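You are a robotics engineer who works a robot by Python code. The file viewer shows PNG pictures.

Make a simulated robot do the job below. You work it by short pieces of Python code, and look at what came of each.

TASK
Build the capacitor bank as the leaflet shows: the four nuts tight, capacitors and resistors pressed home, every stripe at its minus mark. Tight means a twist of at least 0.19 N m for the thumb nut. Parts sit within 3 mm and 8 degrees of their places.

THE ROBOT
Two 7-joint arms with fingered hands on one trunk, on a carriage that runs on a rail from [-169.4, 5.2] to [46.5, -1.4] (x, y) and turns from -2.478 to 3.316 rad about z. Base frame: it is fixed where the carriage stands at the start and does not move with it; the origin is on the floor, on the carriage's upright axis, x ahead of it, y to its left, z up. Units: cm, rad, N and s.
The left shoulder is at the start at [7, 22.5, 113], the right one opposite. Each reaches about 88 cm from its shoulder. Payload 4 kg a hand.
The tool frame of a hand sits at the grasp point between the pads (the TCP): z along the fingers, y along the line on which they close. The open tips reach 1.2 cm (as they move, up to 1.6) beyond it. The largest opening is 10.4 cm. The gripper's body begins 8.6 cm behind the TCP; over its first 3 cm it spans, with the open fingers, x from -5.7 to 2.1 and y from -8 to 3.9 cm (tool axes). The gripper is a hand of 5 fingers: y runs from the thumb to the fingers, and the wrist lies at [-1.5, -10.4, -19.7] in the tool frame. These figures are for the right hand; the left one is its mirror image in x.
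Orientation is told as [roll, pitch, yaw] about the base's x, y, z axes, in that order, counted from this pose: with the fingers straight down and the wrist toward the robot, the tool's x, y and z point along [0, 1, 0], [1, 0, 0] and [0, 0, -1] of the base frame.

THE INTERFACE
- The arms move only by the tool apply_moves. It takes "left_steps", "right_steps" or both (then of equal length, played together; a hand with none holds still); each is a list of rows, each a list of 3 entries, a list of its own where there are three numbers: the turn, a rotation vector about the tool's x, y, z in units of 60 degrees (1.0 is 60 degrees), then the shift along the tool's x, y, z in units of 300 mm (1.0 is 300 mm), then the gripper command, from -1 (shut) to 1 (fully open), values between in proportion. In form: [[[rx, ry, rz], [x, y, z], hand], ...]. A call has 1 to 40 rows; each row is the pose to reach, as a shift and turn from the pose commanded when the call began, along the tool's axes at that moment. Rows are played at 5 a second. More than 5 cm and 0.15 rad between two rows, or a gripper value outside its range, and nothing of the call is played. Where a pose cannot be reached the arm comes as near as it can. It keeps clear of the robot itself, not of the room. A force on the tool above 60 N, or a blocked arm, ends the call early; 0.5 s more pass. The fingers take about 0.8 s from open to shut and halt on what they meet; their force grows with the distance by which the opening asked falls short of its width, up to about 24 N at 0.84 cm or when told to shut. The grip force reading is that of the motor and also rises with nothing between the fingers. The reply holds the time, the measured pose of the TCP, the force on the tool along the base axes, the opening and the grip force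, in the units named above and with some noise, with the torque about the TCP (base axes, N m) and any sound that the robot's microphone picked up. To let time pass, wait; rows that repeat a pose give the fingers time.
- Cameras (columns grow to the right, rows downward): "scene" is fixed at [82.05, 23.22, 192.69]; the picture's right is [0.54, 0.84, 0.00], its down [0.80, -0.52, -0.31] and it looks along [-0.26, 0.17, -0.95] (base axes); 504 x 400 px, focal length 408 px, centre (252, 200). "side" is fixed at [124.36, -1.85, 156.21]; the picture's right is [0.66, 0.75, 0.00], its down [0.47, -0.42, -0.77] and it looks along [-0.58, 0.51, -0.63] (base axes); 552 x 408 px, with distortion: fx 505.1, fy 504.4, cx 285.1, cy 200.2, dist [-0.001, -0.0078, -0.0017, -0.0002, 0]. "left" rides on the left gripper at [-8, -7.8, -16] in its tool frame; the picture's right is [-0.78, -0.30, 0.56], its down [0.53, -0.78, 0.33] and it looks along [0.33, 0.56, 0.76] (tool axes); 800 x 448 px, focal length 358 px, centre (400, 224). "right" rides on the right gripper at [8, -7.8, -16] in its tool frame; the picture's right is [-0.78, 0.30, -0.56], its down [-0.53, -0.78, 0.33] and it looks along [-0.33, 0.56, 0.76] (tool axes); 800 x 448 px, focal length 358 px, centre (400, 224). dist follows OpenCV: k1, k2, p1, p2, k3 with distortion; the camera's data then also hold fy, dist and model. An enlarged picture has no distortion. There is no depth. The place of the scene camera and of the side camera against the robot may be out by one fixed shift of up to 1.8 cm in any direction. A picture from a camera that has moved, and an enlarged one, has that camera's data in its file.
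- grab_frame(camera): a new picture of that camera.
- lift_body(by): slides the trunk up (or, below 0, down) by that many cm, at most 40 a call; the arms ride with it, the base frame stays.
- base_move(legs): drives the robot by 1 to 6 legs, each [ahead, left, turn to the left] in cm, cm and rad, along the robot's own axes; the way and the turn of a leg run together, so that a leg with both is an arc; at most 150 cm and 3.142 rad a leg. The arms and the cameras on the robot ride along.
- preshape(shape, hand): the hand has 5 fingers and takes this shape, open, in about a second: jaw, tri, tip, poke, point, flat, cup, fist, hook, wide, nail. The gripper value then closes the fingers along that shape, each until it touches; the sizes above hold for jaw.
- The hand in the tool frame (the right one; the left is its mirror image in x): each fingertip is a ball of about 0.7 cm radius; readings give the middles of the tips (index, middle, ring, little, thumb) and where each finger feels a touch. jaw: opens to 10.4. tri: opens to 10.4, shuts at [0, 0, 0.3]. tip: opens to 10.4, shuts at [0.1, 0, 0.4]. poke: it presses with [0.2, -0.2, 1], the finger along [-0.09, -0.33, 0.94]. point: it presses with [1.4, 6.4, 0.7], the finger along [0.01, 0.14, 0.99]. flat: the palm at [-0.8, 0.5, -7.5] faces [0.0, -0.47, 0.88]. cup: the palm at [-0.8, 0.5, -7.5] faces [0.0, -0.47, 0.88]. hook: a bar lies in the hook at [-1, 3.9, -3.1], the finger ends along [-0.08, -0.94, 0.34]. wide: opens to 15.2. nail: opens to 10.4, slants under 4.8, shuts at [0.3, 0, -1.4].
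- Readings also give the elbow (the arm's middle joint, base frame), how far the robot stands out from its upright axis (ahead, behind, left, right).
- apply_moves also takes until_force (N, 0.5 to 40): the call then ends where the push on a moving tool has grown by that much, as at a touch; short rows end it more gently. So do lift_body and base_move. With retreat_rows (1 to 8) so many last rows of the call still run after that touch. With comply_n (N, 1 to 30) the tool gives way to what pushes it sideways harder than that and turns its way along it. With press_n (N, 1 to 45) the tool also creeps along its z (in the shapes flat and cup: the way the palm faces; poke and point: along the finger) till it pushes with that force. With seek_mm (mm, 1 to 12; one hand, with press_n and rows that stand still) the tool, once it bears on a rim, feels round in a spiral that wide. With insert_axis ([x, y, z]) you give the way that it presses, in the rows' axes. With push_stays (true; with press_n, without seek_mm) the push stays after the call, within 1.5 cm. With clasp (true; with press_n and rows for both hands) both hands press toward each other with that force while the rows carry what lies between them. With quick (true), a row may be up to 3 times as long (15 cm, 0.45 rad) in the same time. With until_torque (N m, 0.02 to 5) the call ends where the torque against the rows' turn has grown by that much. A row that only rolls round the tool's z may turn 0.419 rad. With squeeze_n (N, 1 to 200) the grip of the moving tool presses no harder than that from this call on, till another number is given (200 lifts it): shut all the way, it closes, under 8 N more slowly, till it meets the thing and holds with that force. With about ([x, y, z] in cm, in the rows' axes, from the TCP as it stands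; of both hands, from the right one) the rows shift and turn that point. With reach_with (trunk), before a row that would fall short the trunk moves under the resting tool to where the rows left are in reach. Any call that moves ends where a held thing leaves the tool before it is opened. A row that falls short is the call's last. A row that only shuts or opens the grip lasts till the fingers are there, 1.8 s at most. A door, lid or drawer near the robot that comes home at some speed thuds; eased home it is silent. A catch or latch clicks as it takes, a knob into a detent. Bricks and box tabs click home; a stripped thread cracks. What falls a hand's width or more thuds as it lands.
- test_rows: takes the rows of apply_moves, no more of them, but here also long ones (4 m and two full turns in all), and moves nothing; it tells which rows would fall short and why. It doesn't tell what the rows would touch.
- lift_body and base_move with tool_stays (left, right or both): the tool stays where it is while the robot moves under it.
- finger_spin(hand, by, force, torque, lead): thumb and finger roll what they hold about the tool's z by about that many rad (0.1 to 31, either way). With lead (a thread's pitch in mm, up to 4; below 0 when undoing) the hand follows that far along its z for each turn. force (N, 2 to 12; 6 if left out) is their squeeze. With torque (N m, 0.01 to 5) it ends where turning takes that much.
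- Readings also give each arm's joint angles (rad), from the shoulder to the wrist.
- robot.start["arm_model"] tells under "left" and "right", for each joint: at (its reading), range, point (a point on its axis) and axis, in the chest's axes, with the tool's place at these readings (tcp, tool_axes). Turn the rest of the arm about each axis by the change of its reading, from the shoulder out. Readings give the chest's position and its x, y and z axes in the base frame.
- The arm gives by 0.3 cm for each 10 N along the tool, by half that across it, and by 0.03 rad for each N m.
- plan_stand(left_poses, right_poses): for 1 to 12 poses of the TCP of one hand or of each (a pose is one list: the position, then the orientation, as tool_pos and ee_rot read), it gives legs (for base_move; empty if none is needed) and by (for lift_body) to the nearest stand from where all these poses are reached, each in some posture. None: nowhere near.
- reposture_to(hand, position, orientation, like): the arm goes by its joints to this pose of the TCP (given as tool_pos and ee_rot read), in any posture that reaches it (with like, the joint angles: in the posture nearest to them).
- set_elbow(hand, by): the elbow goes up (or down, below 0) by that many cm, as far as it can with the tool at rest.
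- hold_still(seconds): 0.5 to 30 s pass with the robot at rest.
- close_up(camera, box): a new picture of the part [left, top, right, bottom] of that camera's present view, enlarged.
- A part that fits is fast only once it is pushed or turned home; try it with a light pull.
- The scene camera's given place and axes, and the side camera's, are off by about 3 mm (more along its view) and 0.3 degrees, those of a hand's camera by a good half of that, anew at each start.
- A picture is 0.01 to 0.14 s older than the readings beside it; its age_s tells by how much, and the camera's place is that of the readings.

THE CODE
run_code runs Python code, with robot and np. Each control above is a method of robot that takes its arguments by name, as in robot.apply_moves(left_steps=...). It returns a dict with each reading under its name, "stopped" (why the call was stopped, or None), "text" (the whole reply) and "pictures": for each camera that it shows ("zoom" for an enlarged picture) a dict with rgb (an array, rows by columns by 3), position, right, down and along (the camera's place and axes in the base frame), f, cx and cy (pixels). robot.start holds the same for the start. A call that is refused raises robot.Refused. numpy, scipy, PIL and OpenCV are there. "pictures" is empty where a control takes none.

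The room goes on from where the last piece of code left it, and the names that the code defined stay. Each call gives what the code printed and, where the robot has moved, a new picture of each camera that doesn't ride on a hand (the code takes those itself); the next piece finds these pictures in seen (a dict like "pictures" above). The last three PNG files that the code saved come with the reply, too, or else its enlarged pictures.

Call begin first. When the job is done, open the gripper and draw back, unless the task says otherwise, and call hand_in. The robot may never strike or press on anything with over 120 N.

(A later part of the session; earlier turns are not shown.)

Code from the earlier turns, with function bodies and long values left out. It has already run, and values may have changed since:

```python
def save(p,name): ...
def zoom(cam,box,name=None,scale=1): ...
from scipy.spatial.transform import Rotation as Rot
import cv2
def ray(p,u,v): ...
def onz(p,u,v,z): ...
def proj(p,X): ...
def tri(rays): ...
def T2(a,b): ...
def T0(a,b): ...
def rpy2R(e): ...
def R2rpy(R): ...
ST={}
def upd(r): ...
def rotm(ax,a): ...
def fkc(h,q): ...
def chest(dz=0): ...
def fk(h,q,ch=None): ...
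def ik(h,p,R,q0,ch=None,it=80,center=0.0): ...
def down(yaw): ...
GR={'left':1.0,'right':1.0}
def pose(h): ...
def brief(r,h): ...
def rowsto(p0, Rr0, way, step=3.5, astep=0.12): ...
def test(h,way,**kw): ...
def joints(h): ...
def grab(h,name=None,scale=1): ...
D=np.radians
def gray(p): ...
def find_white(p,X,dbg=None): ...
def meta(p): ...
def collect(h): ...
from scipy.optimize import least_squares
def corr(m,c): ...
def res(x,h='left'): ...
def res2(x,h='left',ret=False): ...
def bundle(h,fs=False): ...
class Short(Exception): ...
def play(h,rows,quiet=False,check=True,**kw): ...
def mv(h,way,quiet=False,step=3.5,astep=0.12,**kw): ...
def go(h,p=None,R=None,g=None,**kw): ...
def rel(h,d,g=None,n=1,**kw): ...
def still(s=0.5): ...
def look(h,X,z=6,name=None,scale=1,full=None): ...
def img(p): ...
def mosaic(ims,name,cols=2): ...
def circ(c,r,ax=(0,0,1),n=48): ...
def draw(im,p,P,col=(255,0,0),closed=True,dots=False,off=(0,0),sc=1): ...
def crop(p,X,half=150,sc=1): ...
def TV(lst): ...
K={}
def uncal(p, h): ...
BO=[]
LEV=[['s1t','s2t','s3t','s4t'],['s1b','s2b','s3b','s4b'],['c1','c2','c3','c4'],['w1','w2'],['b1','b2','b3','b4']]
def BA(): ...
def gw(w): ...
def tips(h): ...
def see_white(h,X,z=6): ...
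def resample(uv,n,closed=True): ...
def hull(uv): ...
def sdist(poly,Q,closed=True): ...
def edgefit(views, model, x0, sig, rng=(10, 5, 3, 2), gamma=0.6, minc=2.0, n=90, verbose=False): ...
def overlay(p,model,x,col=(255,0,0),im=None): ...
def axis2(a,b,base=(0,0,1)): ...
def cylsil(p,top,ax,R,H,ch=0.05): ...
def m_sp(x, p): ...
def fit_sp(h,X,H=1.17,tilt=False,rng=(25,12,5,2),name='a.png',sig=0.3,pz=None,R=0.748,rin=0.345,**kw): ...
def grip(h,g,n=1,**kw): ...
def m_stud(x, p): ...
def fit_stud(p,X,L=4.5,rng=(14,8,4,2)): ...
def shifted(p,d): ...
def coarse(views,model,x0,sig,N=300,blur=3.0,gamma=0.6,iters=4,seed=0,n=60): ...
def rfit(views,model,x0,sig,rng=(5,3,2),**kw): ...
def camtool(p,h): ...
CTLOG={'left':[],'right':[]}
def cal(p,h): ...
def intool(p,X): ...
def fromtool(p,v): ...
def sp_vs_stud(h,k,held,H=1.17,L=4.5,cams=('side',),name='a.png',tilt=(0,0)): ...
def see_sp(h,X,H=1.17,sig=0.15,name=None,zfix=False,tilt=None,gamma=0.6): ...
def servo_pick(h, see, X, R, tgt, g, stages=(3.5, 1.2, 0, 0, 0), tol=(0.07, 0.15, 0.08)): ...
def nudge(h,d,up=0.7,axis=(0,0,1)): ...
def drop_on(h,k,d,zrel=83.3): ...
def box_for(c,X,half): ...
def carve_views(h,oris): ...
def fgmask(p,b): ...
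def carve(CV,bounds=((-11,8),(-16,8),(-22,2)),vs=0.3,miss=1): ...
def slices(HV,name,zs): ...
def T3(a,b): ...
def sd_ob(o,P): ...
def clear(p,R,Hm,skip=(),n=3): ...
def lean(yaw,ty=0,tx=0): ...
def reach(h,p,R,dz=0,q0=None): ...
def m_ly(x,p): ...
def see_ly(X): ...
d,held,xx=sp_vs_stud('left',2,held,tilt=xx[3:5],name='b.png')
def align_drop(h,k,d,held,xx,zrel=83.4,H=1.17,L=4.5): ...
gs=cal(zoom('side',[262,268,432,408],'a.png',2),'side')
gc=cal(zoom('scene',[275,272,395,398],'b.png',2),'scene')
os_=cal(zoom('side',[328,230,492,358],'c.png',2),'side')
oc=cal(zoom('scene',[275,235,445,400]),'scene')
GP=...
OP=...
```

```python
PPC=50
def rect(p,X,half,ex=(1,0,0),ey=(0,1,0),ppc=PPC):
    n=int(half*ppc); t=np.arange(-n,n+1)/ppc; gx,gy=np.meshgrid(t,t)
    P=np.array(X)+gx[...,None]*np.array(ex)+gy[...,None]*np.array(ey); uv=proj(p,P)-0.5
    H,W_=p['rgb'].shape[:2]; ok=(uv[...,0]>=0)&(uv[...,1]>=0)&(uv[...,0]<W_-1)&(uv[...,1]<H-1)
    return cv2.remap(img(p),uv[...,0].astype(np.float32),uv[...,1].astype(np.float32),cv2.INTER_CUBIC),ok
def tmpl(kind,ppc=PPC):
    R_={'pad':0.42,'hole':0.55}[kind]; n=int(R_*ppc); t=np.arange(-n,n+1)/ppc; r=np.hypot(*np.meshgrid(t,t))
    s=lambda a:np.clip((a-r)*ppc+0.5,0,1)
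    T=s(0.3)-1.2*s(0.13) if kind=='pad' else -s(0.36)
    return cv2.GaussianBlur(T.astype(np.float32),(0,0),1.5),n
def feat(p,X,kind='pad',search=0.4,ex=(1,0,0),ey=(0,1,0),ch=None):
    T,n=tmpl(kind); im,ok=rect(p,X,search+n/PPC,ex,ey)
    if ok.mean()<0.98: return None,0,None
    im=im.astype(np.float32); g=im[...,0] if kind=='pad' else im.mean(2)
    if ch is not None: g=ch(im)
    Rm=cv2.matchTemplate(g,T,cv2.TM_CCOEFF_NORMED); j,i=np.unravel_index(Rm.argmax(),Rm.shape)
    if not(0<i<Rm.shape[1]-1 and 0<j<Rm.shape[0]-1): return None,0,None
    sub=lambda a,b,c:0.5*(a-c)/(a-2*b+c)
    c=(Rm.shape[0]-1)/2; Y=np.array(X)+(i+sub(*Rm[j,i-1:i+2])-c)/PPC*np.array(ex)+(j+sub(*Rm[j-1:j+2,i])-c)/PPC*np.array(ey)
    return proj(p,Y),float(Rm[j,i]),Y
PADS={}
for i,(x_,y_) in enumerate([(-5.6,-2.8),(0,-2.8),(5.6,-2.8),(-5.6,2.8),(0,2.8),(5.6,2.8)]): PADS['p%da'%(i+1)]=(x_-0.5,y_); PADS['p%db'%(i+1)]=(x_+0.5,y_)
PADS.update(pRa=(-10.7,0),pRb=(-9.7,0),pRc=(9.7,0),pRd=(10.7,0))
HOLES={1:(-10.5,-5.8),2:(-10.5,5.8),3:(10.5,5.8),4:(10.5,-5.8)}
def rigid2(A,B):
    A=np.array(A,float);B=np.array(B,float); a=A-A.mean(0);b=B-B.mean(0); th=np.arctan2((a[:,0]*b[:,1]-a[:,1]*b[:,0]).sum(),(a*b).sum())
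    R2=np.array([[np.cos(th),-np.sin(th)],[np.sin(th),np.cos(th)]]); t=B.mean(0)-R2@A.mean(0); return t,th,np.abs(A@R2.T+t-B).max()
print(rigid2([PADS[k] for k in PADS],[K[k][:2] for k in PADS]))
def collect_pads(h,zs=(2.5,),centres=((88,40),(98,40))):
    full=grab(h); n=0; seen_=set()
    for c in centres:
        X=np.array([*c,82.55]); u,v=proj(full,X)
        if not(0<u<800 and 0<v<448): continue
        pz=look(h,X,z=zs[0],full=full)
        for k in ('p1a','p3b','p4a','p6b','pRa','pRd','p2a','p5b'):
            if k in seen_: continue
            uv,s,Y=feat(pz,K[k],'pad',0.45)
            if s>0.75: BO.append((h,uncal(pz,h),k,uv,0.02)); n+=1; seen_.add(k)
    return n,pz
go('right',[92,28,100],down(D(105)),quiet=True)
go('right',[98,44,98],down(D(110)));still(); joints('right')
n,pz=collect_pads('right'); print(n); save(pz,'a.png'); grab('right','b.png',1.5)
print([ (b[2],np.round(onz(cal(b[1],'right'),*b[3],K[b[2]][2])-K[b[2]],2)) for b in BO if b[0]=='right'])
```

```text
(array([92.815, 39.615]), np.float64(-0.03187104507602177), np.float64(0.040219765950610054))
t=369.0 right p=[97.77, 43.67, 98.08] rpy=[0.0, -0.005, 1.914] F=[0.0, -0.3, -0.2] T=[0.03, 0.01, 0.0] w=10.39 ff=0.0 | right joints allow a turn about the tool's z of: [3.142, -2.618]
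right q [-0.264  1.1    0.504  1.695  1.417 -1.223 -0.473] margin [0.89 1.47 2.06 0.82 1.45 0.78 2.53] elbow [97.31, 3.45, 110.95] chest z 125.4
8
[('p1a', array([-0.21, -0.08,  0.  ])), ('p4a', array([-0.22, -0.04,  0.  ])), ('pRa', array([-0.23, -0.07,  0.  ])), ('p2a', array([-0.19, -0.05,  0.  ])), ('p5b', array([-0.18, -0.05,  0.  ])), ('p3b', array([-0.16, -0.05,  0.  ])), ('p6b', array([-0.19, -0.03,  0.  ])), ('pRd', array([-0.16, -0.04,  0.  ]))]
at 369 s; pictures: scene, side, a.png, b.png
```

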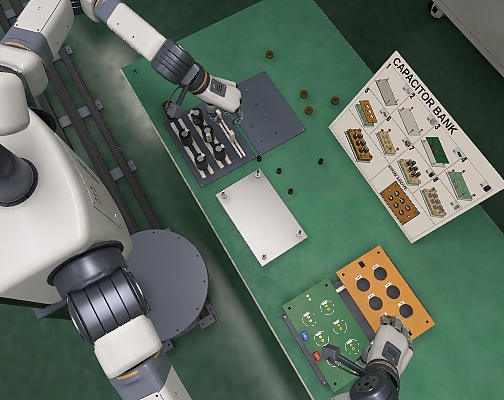

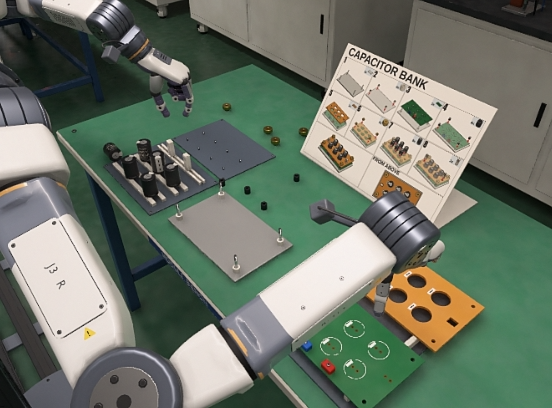

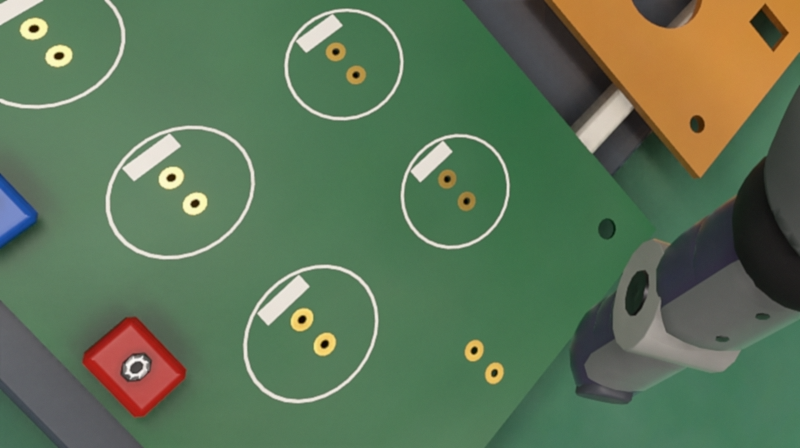

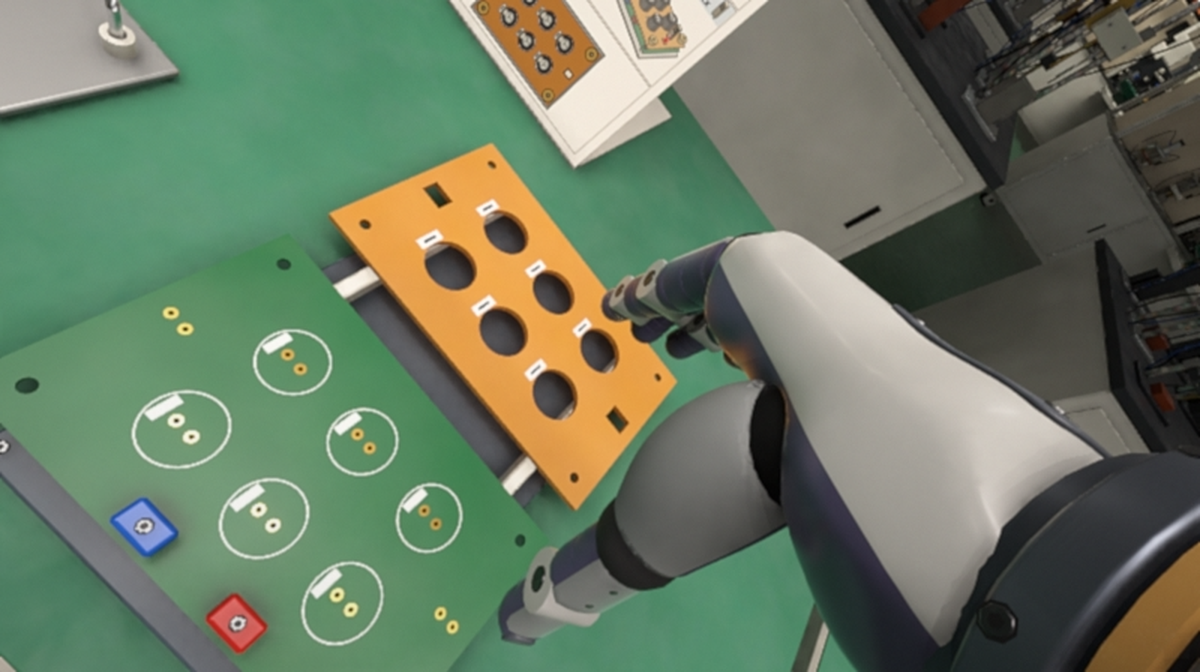

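```python
for k in ('p1a','p3b','p4a','p6b','pRa','pRd','p2a','p5b'):
    a,b=GP[k]; BO.append(('side',uncal(gs,'side'),k,np.array(a)/2,0.04)); BO.append(('scene',uncal(gc,'scene'),k,np.array(b)/2,0.04))
LEV.append(['p1a','p3b','p4a','p6b','pRa','pRd','p2a','p5b'])
for p,e in [((96,42,92),(0,0,110)),((96,40,92),(0,0,75)),((94,38,94),(0,0,50)),((95,42,95),(0,20,90)),((95,42,94),(0,-15,90)),((94,42,94),(20,0,100)),((94,42,94),(-15,0,100)),((92,46,93),(0,0,140)),((90,46,96),(0,0,160)),((94,42,91),(0,0,120)),((93,40,91),(0,0,90))]:
    try: go('right',p,rpy2R(D(e)),quiet=True)
    except Short as ex: print('short',p,e); continue
    still(); n,pz=collect_pads('right'); print(p,e,n,ST['right_joint angles'])
names,e,sd=BA()
for k,s_ in zip(names,sd):
    if k[0] in'ps': print(k,K[k],s_)
print(np.mean(CTLOG['left'],0),np.std(CTLOG['left'],0),len(CTLOG['left']),np.mean(CTLOG['right'],0))
```

```text
(96, 42, 92) (0, 0, 110) 7 [-0.321, 0.998, 0.464, 1.719, 1.347, -1.148, -0.518]
(96, 40, 92) (0, 0, 75) 7 [-0.408, 0.843, 0.543, 1.977, 0.808, -1.201, 0.246]
(94, 38, 94) (0, 0, 50) 8 [-0.349, 0.768, 0.482, 2.176, 0.464, -1.503, 0.749]
(95, 42, 95) (0, 20, 90) 8 [0.014, 1.093, 0.175, 1.726, 1.105, -1.518, 0.056]
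(95, 42, 94) (0, -15, 90) 7 [-0.405, 0.682, 0.658, 1.972, 1.019, -1.005, -0.23]
(94, 42, 94) (20, 0, 100) 5 [-0.204, 0.929, 0.496, 1.62, 1.484, -1.314, -0.321]
(94, 42, 94) (-15, 0, 100) 7 [-0.382, 0.923, 0.463, 2.033, 0.833, -1.152, -0.129]
(92, 46, 93) (0, 0, 140) 4 [0.091, 1.08, 0.065, 1.513, 1.604, -1.319, -0.997]
(90, 46, 96) (0, 0, 160) 5 [0.309, 1.075, -0.07, 1.456, 1.682, -1.562, -1.232]
(94, 42, 91) (0, 0, 120) 6 [-0.326, 1.054, 0.379, 1.696, 1.471, -1.112, -0.682]
(93, 40, 91) (0, 0, 90) 6 [-0.485, 0.906, 0.511, 1.981, 0.986, -1.08, 0.04]
left [ 0.095  0.045 -0.232] [-0.09   0.244  0.144] [0.064 0.057 0.063]
right [-0.07   0.036  0.096] [-0.02   0.179  0.046] [0.077 0.068 0.075]
side [ 0.106  0.699 -0.33 ] [-0.158  0.046 -0.078] [0.218 0.253 0.185]
scene [-0.259  1.08   0.508] [ 0.102 -0.192 -0.228] [0.398 0.391 0.152]
chi2 123.88449778273598 dof 358
p1a [86.572 37.042 82.562] [0.041 0.04  0.089]
p2a [92.151 36.868 82.562] [0.044 0.043 0.089]
p3b [98.724 36.661 82.561] [0.053 0.048 0.089]
p4a [86.746 42.618 82.56 ] [0.04  0.04  0.089]
p5b [93.317 42.413 82.56 ] [0.044 0.043 0.089]
p6b [98.893 42.236 82.561] [0.052 0.047 0.089]
pRa [82.075 39.973 82.561] [0.041 0.039 0.089]
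pRd [103.39   39.308  82.56 ] [0.06  0.052 0.089]
s1b [46.18  36.06  80.883] [0.05  0.044 0.076]
s1t [46.178 36.06  85.314] [0.05  0.043 0.071]
s2b [46.145 47.643 80.885] [0.049 0.046 0.076]
s2t [46.145 47.642 85.314] [0.049 0.046 0.071]
s3b [67.076 47.695 80.884] [0.041 0.042 0.076]
s3t [67.073 47.693 85.315] [0.041 0.042 0.071]
s4b [67.113 36.129 80.883] [0.042 0.042 0.076]
s4t [67.112 36.128 85.314] [0.042 0.041 0.071]
[ -8.082  -7.744 -16.077] [0.087 0.089 0.098] 29 [  7.978  -7.767 -15.937]
at 391 s; pictures: scene, side, 767_zoom.png, 772_zoom.png, 773_zoom.png
```

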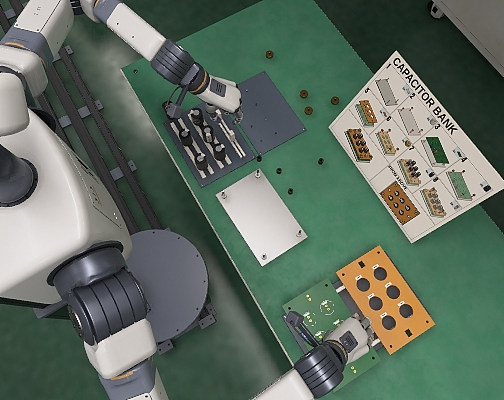

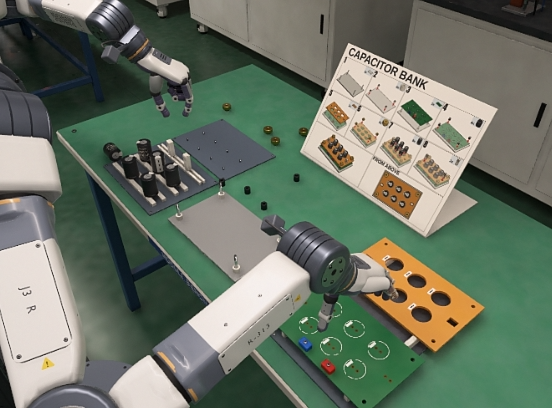

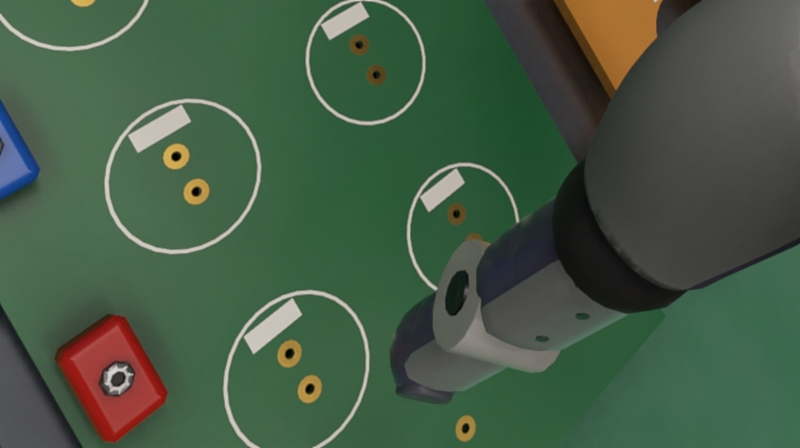

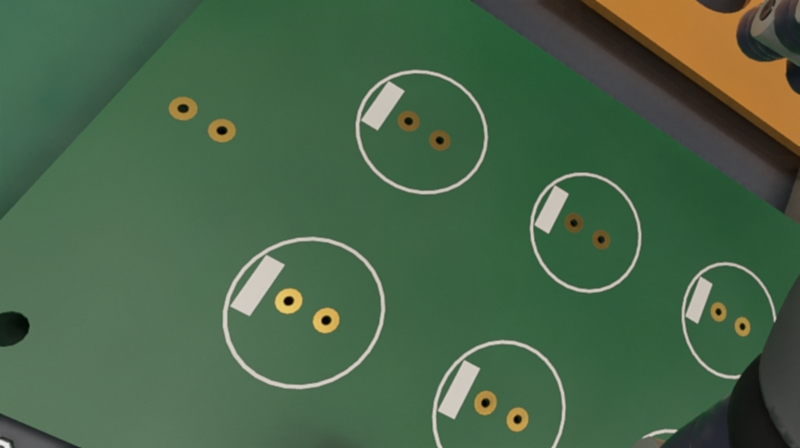

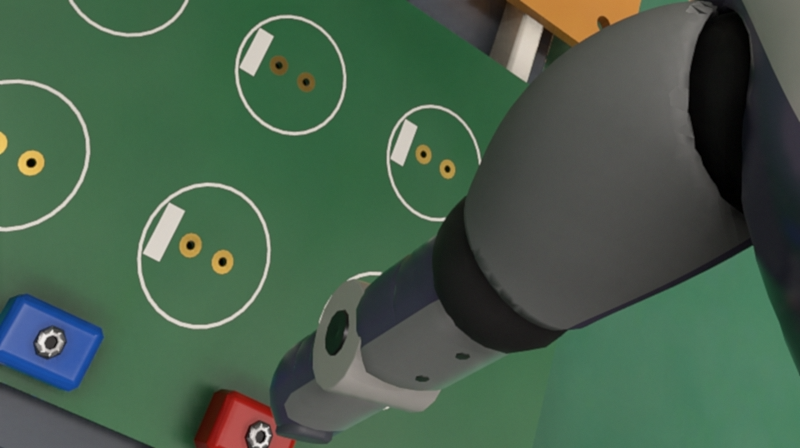

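```python
go('right',[80,40,100],down(D(90)),quiet=True)
r=upd(robot.preshape(shape='wide',hand='right')); GR['right']=1.0; print(r['right_fingertips'],r['right_gripper_width'])
still(); print(ST['right_fingertips'])
look('side',pose('right')[0]+[0,0,4],z=3,name='a.png',scale=2)
look('left',pose('right')[0]+[0,0,4],z=3,name='b.png',scale=1.5)
for g in (0.9,0.8,0.7,0.5,1.0):
    r=grip('right',g,quiet=True); print(g,r['right_gripper_width'],r['right_fingertips'])
```

```text
[[0.61, 8.12, -1.46], [-1.16, 8.05, -1.06], [-2.83, 7.86, -1.29], [-4.51, 7.38, -3.3], [0.02, -8.23, -1.41]] 15.09
[[0.6, 8.16, -1.4], [-1.2, 8.45, -1.35], [-2.89, 8.42, -1.76], [-4.55, 7.47, -3.52], [0.02, -8.24, -1.58]]
0.9 14.48 [[0.57, 7.81, -1.09], [-1.11, 7.84, -0.98], [-2.86, 7.96, -1.33], [-4.5, 7.25, -3.15], [-0.06, -7.91, -1.11]]
0.8 13.58 [[0.55, 7.21, -0.77], [-1.11, 7.34, -0.58], [-2.75, 7.57, -0.99], [-4.25, 7.15, -2.99], [0.1, -6.82, -0.4]]
0.7 12.98 [[0.62, 7.03, -0.52], [-1.17, 7.23, -0.37], [-2.7, 7.24, -0.68], [-4.28, 6.96, -2.77], [-0.05, -6.93, -0.5]]
0.5 11.34 [[0.61, 6.05, 0.23], [-1.14, 6.41, 0.15], [-2.76, 6.52, -0.17], [-4.3, 6.16, -2.34], [0.01, -6.54, -0.18]]
1.0 15.13 [[0.63, 8.34, -1.38], [-1.11, 8.25, -1.27], [-2.71, 8.37, -1.73], [-4.56, 7.81, -3.72], [0.04, -8.34, -1.5]]
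at 399 s; pictures: scene, side, a.png, b.png
```

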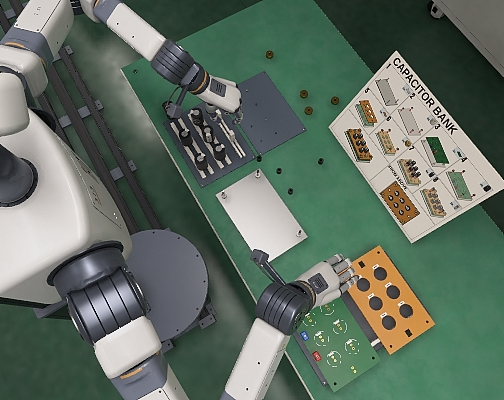

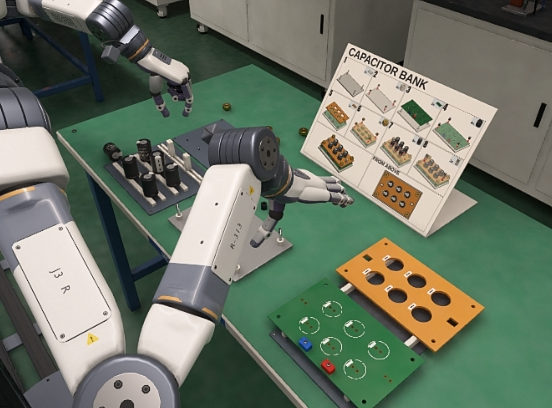

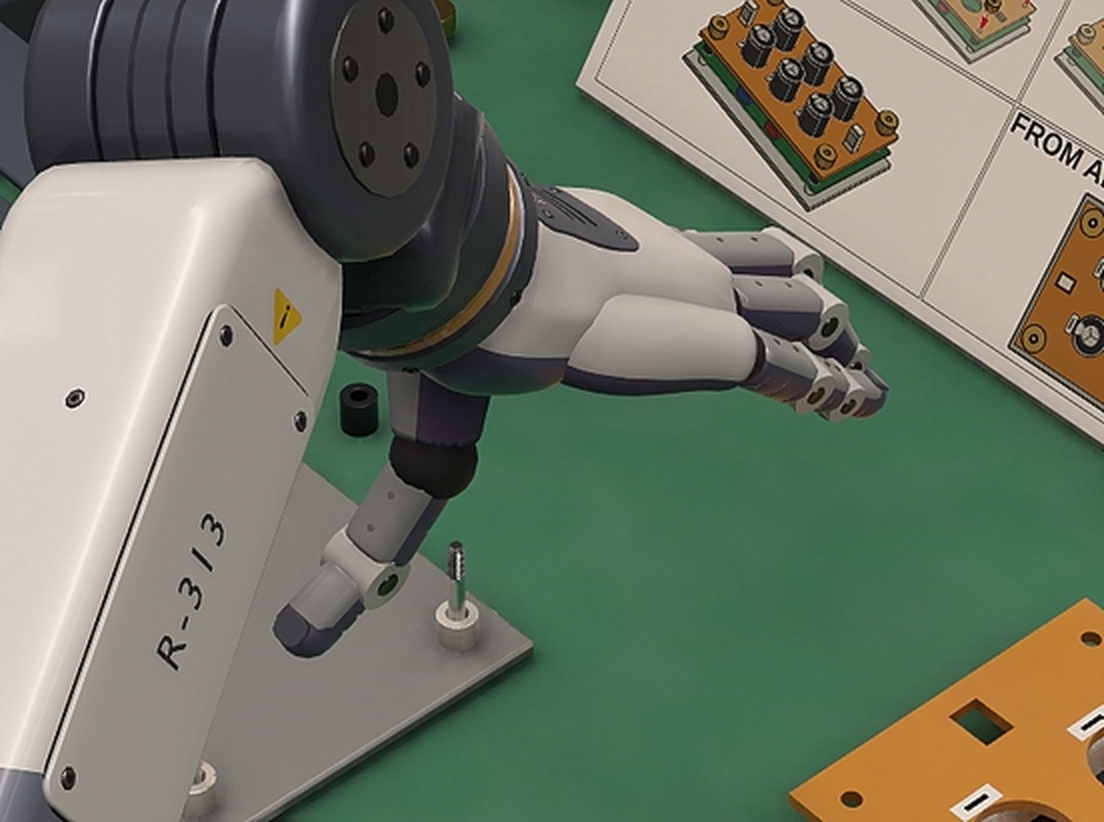

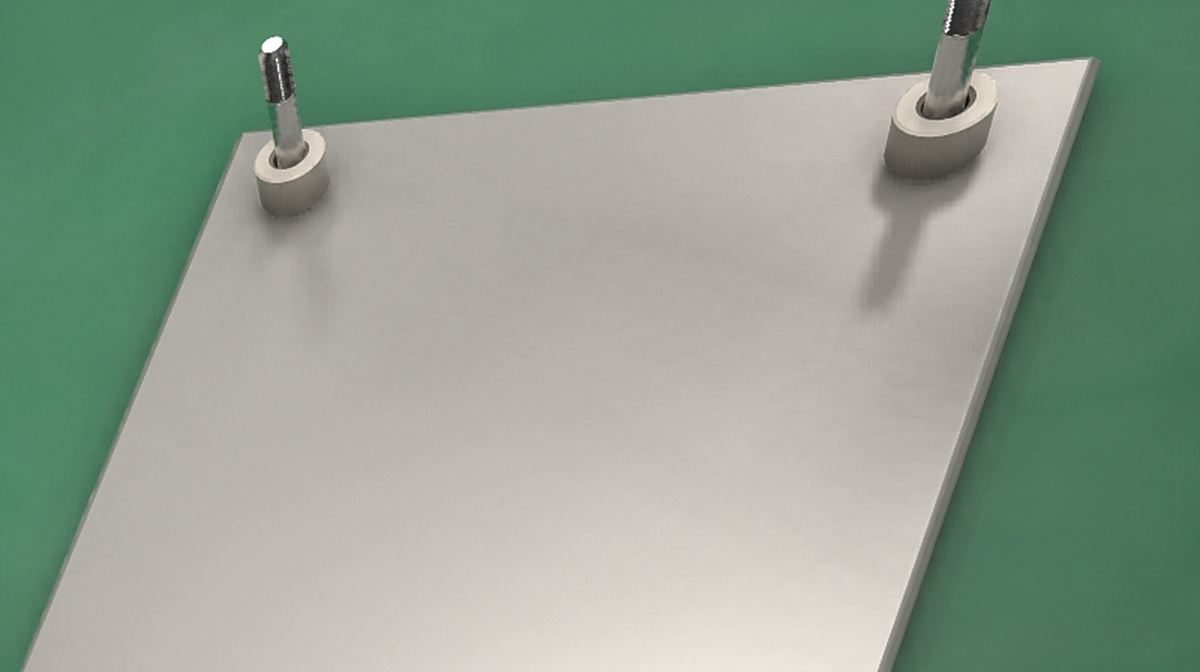

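```python
def board_pts(T,loc,z=0):
    c,R=T; return c+np.c_[np.atleast_2d(loc),np.full(len(np.atleast_2d(loc)),z)]@R.T
def Tz(x,y,z,th): return np.array([x,y,z],float),Rot.from_euler('z',th).as_matrix()
ks=['p1a','p3b','p4a','p6b','pRa','pRd','p2a','p5b']
t,th,e=rigid2([PADS[k] for k in ks],[K[k][:2] for k in ks]); print(t,th,e)
TG=Tz(*t,82.56,th)
def pnp(views,T,feats,search=0.45,minscore=0.72,prior=None,it=2):
    # feats: {name:((x,y),kind)} ; returns refined 6-dof board pose
    for _ in range(it):
        obs=[]
        for p in views:
            for k,(xy,kind) in feats.items():
                uv,s,Y=feat(p,board_pts(T,xy)[0],kind,search,T[1][:,0],T[1][:,1])
                if s>minscore: obs.append((p,xy,uv,k))
        if len(obs)<2: return None,obs,None
        c0,R0_=T
        def f(x):
            Tn=(c0+x[:3],Rot.from_rotvec(x[3:]).as_matrix()@R0_)
            o=[(proj(p,board_pts(Tn,xy)[0])-uv)*np.linalg.norm(c0-p['position'])/p['f']/0.015 for p,xy,uv,k in obs]
            return np.r_[np.concatenate(o),x/np.array(prior if prior is not None else [1,1,1,0.1,0.1,0.1])]
        s=least_squares(f,np.zeros(6),loss='soft_l1',f_scale=2); T=(c0+s.x[:3],Rot.from_rotvec(s.x[3:]).as_matrix()@R0_); search=min(search,0.3)
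    return T,obs,float(np.sqrt(np.mean(s.fun[:-6]**2))*0.015)
GF={k:(v,'pad') for k,v in PADS.items()}
def Tstr(T): return '%s rot(deg) %s'%(T[0],np.degrees(Rot.from_matrix(T[1]).as_rotvec()))
def board_views(h,T,z=2.5,locs=((-6,0),(5,0))):
    full=grab(h); return [look(h,board_pts(T,l)[0],z=z,full=full) for l in locs]
def inhand(p,T): return p['tR'].T@(T[0]-p['tp']),p['tR'].T@T[1]
Rg=down(th+np.pi/2)
BT=np.array([-0.4,-0.03,-1.05])   # board top centre in tool axes at the grip
pg=TG[0]-Rg@BT
go('right',pg+[0,0,10],Rg,1.0,quiet=True); go('right',pg+[0,0,3],Rg); still(); joints('right')
V=board_views('right',TG); T,obs,e=pnp(V,TG,GF); print(Tstr(T),len(obs),e); print(inhand(V[0],T))
grab('right','a.png',1.5); look('scene',pg,z=3,name='b.png',scale=2)
```

```text
[92.733 39.64 ] -0.03119576371336353 0.03853576734904607
t=401.7 right p=[92.64, 39.54, 84.72] rpy=[0.0, -0.001, 1.538] F=[-1.0, -0.4, -0.6] T=[-0.01, -0.01, 0.01] w=15.14 ff=0.2 | right joints allow a turn about the tool's z of: [4.363, -3.142]
right q [-0.471  0.838  0.382  1.901  0.878 -0.955  0.042] margin [0.68 1.24 2.18 0.61 1.98 1.05 2.96] elbow [92.42, -2.93, 104.97] chest z 125.35
[92.72  39.678 82.512] rot(deg) [-0.093  0.037 -1.794] 11 0.0010435065444199365
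(array([-0.201,  0.08 ,  2.224]), array([[-1.   ,  0.002,  0.001],
       [ 0.002,  1.   ,  0.001],
       [-0.001,  0.001, -1.   ]]))
at 402 s; pictures: scene, side, a.png, b.png
```

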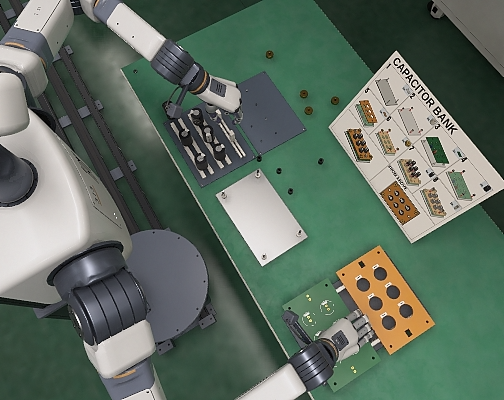

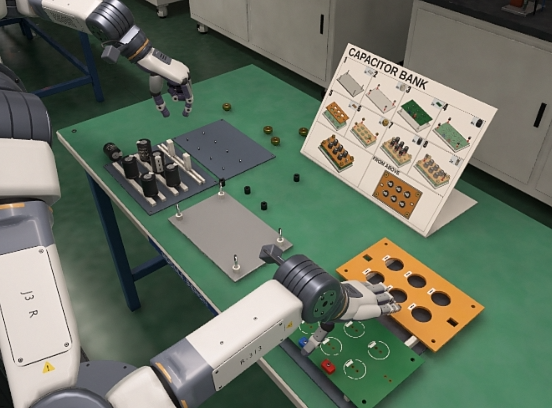

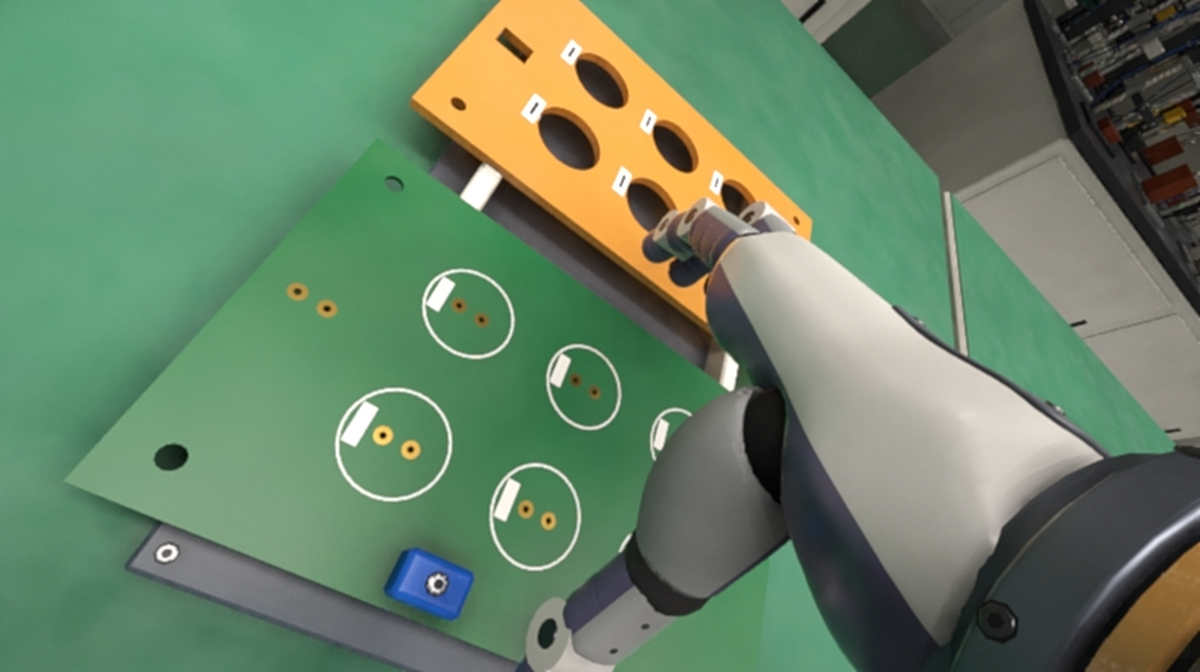

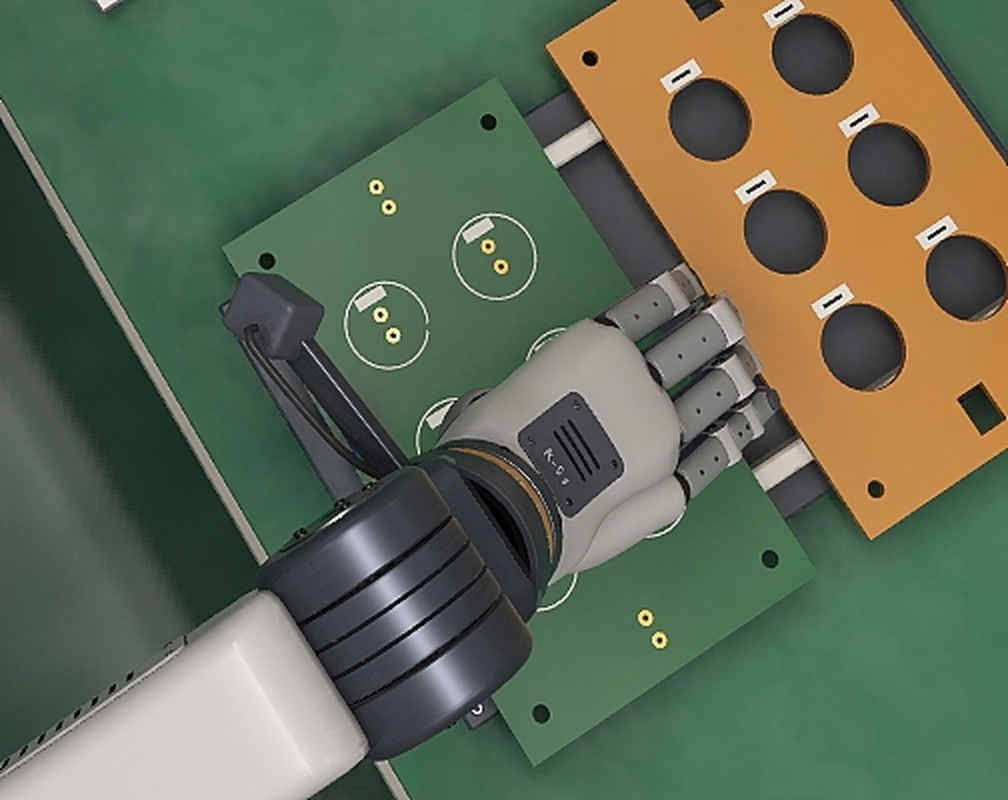

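```python
c,Rh=inhand(V[0],T); e=c-BT
rel('right',V[0]['tR']@(e-[0,0,1.0]),n=2,quiet=True)
r=rel('right',[0,0,-1.0],n=6,until_force=2.5); still()
V=board_views('right',TG); T,obs,e=pnp(V,TG,GF); print(Tstr(T),len(obs),e); print(inhand(V[0],T)[0],ST['right_fingertips'])
f=grab('right')
mosaic([img(look('right',board_pts(T,(0,7.5))[0],z=5,full=f)),img(look('right',board_pts(T,(0,-7.5))[0],z=3,full=f)),img(look('side',board_pts(T,(0,-7.5))[0],z=6)),img(look('side',board_pts(T,(0,7.5))[0],z=6))],'a.png')
```

```text
t=404.6 right p=[92.18, 39.73, 81.29] rpy=[0.001, 0.002, 1.539] F=[0.6, -0.7, 0.4] T=[-0.03, -0.01, -0.02] w=15.14 ff=0.0 | right joints allow a turn about the tool's z of: [4.189, -3.142]
[92.806 39.654 82.332] rot(deg) [-0.13   0.156 -1.645] 10 0.0016792918541467606
[-0.537 -0.018 -1.176] [[0.63, 8.34, -1.38], [-1.11, 8.25, -1.27], [-2.71, 8.37, -1.73], [-4.56, 7.81, -3.72], [0.04, -8.34, -1.5]]
at 405 s; pictures: scene, side, a.png
```

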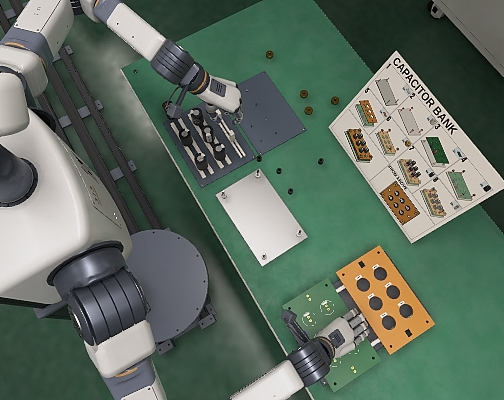

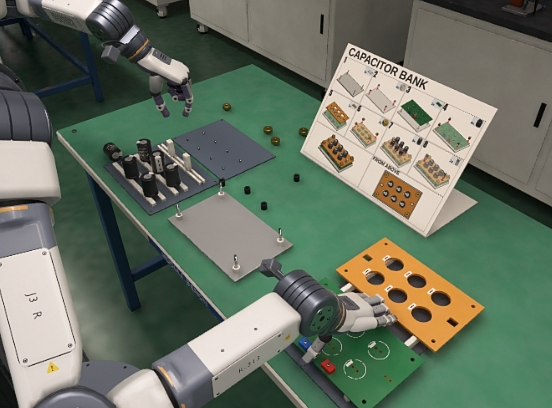

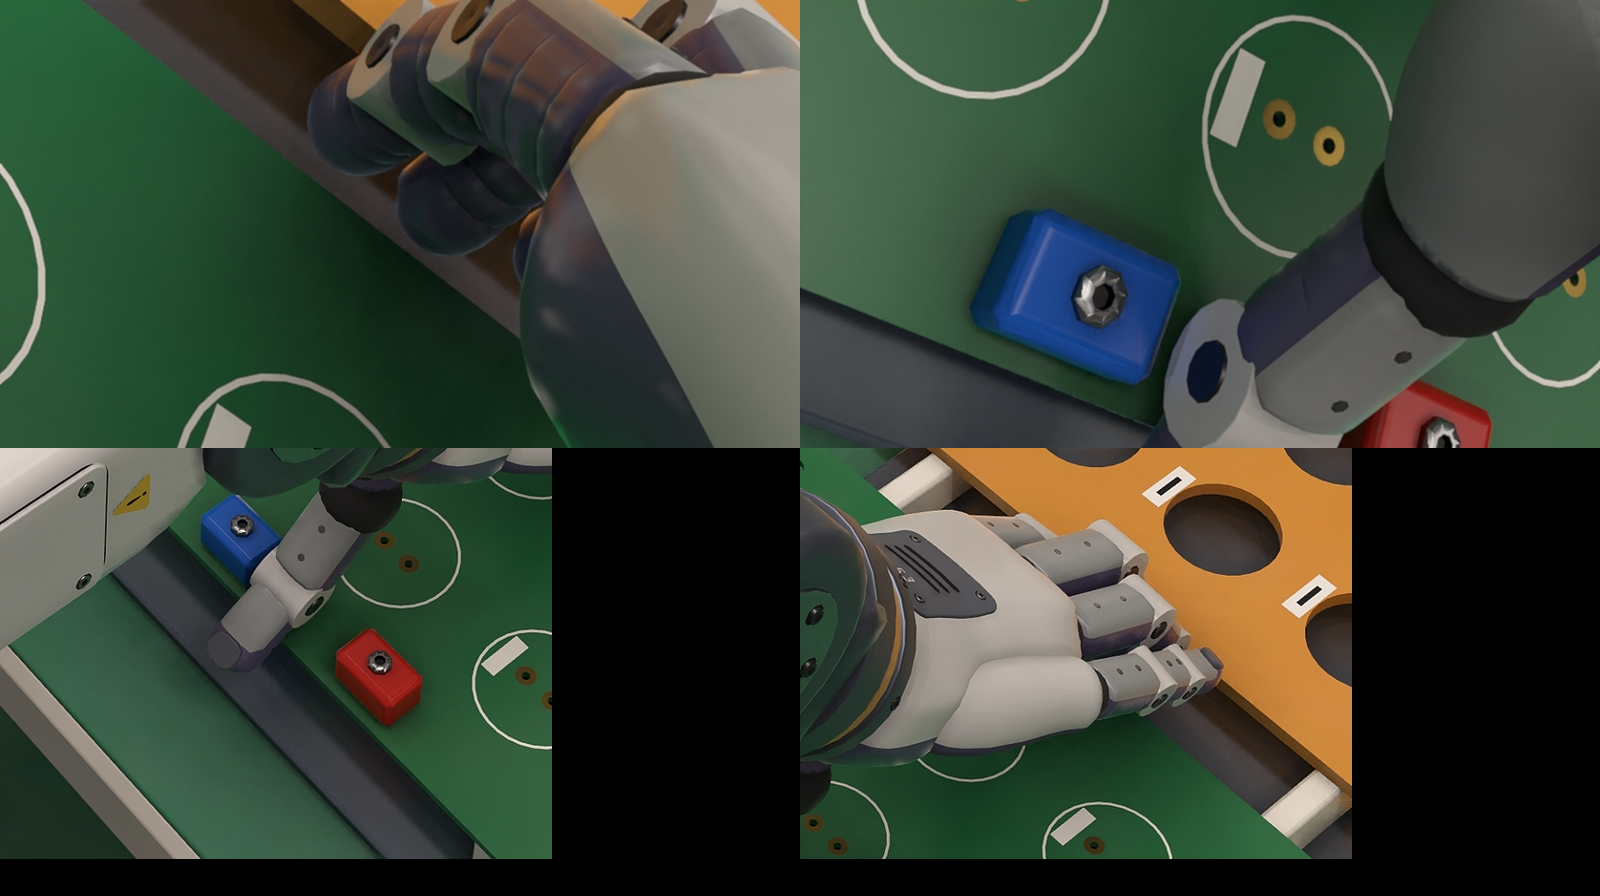

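```python
r=grip('right',-1,squeeze_n=7); r=still(1.0); brief(r,'right'); print(r['right_mean force'],ST['right_fingertips'])
V=board_views('right',TG); T,obs,e=pnp(V,TG,GF); print(Tstr(T),len(obs),e); print(inhand(V[0],T)[0])
f=grab('right')
mosaic([img(look('right',board_pts(T,(0,7.5))[0],z=5,full=f)),img(look('right',board_pts(T,(0,-7.5))[0],z=3,full=f)),img(look('side',board_pts(T,(0,-7.5))[0],z=6)),img(look('side',board_pts(T,(0,7.5))[0],z=6))],'a.png')
```

```text
t=406.0 right p=[92.17, 39.71, 81.46] rpy=[0.0, 0.002, 1.539] F=[-0.3, -0.1, 3.1] T=[-0.13, 0.01, 0.07] w=14.29 ff=4.3 | right_touch: [[0.58, 6.97, -1.06], [-1.12, 6.95, -0.82], [-2.66, 6.88, -0.96], -, [0.08, -7.58, -1.05]] / right joints allow a turn about the tool's z of: [4.189, -3.142]
t=407.0 right p=[92.17, 39.71, 81.45] rpy=[0.0, 0.004, 1.54] F=[-0.6, 0.9, 3.1] T=[-0.12, 0.0, 0.08] w=14.35 ff=5.6 | right_touch: [[0.59, 6.94, -1.1], [-1.14, 6.97, -0.96], [-2.67, 6.91, -1.02], -, [0.0, -7.47, -1.09]]
[0.15, 0.82, 2.4] [[0.58, 7.61, -0.86], [-1.13, 7.45, -0.76], [-2.68, 7.47, -0.9], [-4.33, 6.82, -2.84], [-0.01, -8.13, -1.29]]
[92.826 39.529 82.436] rot(deg) [-0.101 -0.044 -1.96 ] 11 0.0026601800528688905
[-0.533 -0.25  -1.08 ]
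at 407 s; pictures: scene, side, a.png
```

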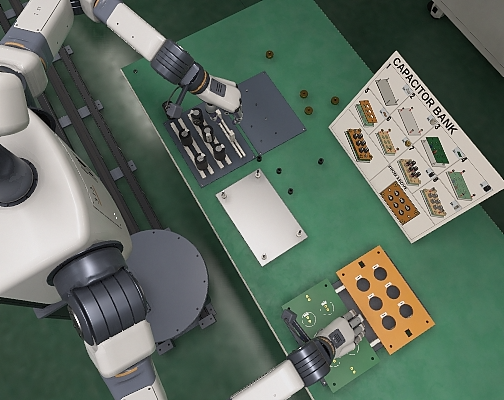

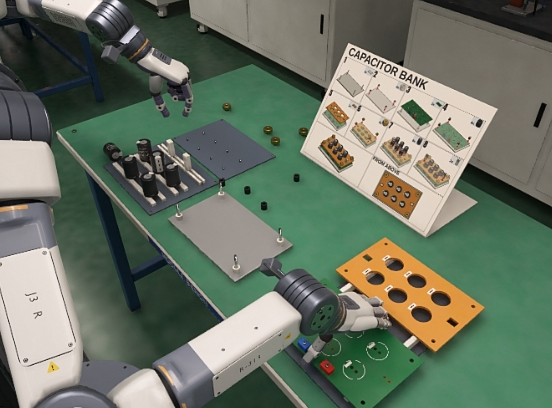

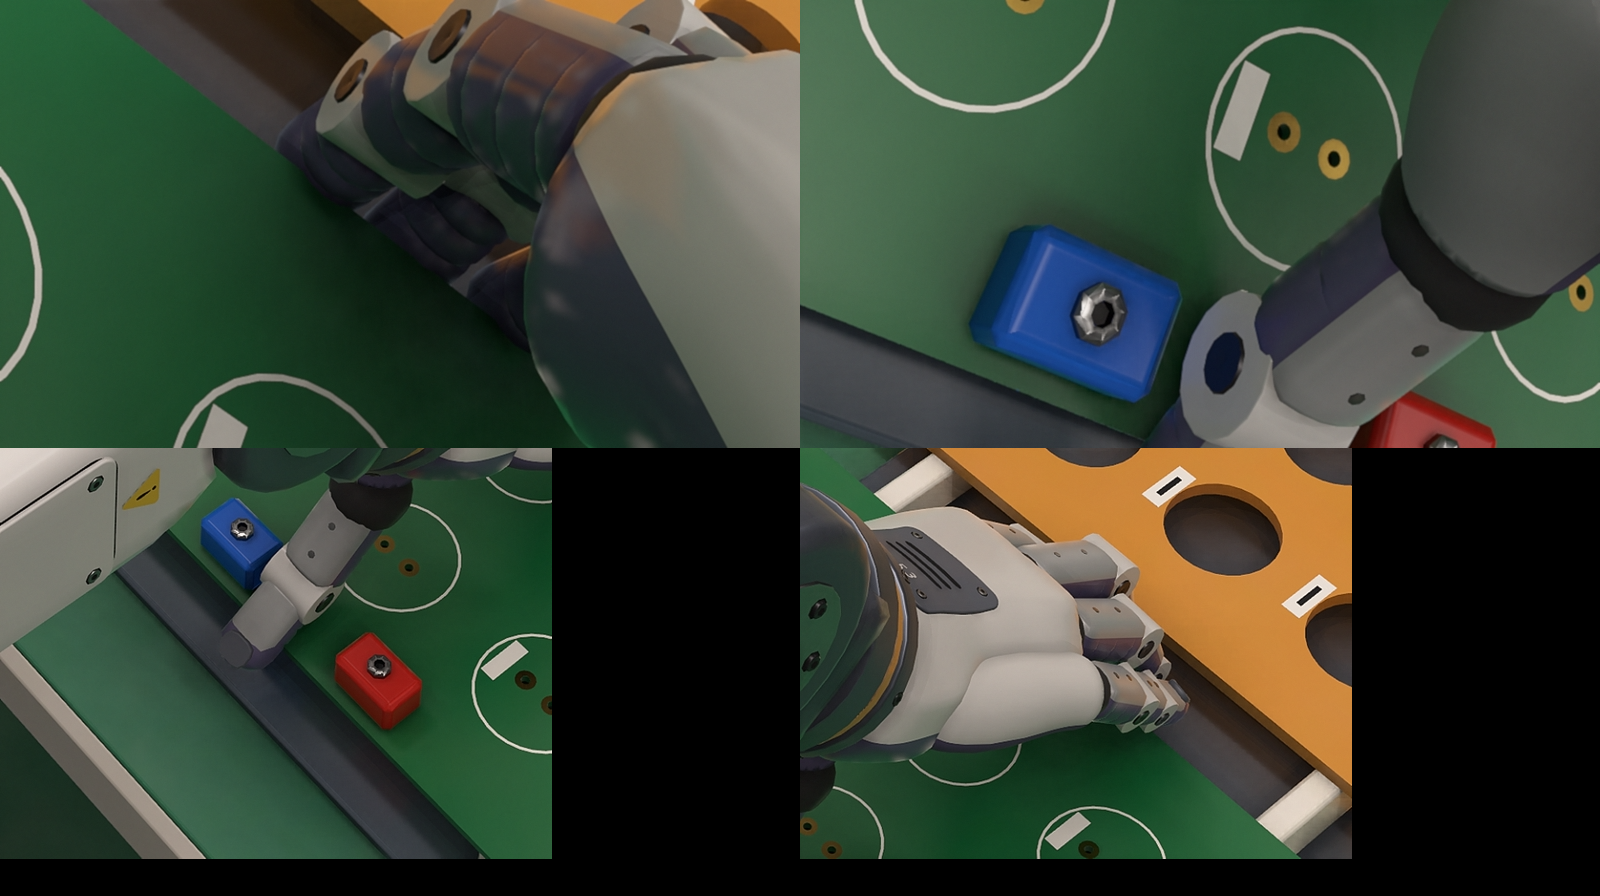

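```python
r=grip('right',-1,squeeze_n=10)
r=rel('right',[0,0,1.0],n=5); r=still(1.0); brief(r,'right'); print(r['right_mean force'],ST['right_fingertips'])
T0_=(T[0]+[0,0,0.8],T[1])
V=board_views('right',T0_); T,obs,e=pnp(V,T0_,GF); print(Tstr(T),len(obs),e); print(inhand(V[0],T)[0])
r=still(4.0); brief(r,'right'); print(r['right_mean force'],ST['right_fingertips'])
V=board_views('right',T); T,obs,e=pnp(V,T,GF); print(Tstr(T),len(obs),e); print(inhand(V[0],T)[0])
look('side',T[0],z=2.5,name='a.png',scale=2)
```

```text
t=407.2 right p=[92.17, 39.71, 81.45] rpy=[0.002, 0.004, 1.54] F=[0.0, 0.3, 1.7] T=[-0.19, 0.02, 0.02] w=14.35 ff=5.2 | right_touch: [[0.61, 6.89, -1.1], [-1.11, 7.02, -0.86], [-2.72, 6.9, -0.92], -, [0.11, -7.51, -1.03]] / right joints allow a turn about the tool's z of: [4.189, -3.142]
t=408.7 right p=[92.22, 39.55, 82.45] rpy=[0.0, 0.005, 1.537] F=[-1.3, -0.3, 3.4] T=[-0.18, 0.03, -0.04] w=13.37 ff=4.3 | right_touch: [[0.58, 6.7, -0.13], -, -, -, [0.0, -7.28, 0.03]] / right joints allow a turn about the tool's z of: [4.363, -3.142]
t=409.7 right p=[92.32, 39.79, 82.7] rpy=[0.0, 0.002, 1.54] F=[-0.3, 1.6, 6.6] T=[-0.2, -0.03, 0.01] w=12.47 ff=4.8 | right_touch: [[0.55, 6.59, 0.17], [-1.11, 6.59, 0.23], -, -, [-0.11, -7.02, 0.2]]
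[0.34, 0.33, 5.27] [[0.47, 6.77, -0.3], [-1.07, 7.07, -0.2], [-2.69, 7.03, -0.59], [-4.26, 6.02, -2.22], [0.04, -6.96, -0.38]]
Traceback (most recent call last):
  File "code66", line 5, in <module>
    V=board_views('right',T0_); T,obs,e=pnp(V,T0_,GF); print(Tstr(T),len(obs),e); print(inhand(V[0],T)[0])
                                                             ~~~~^^^
  File "code63", line 25, in Tstr
    def Tstr(T): return '%s rot(deg) %s'%(T[0],np.degrees(Rot.from_matrix(T[1]).as_rotvec()))
                                          ~^^^
TypeError: 'NoneType' object is not subscriptable
at 410 s; pictures: scene, side, 835_zoom.png, 836_zoom.png
```

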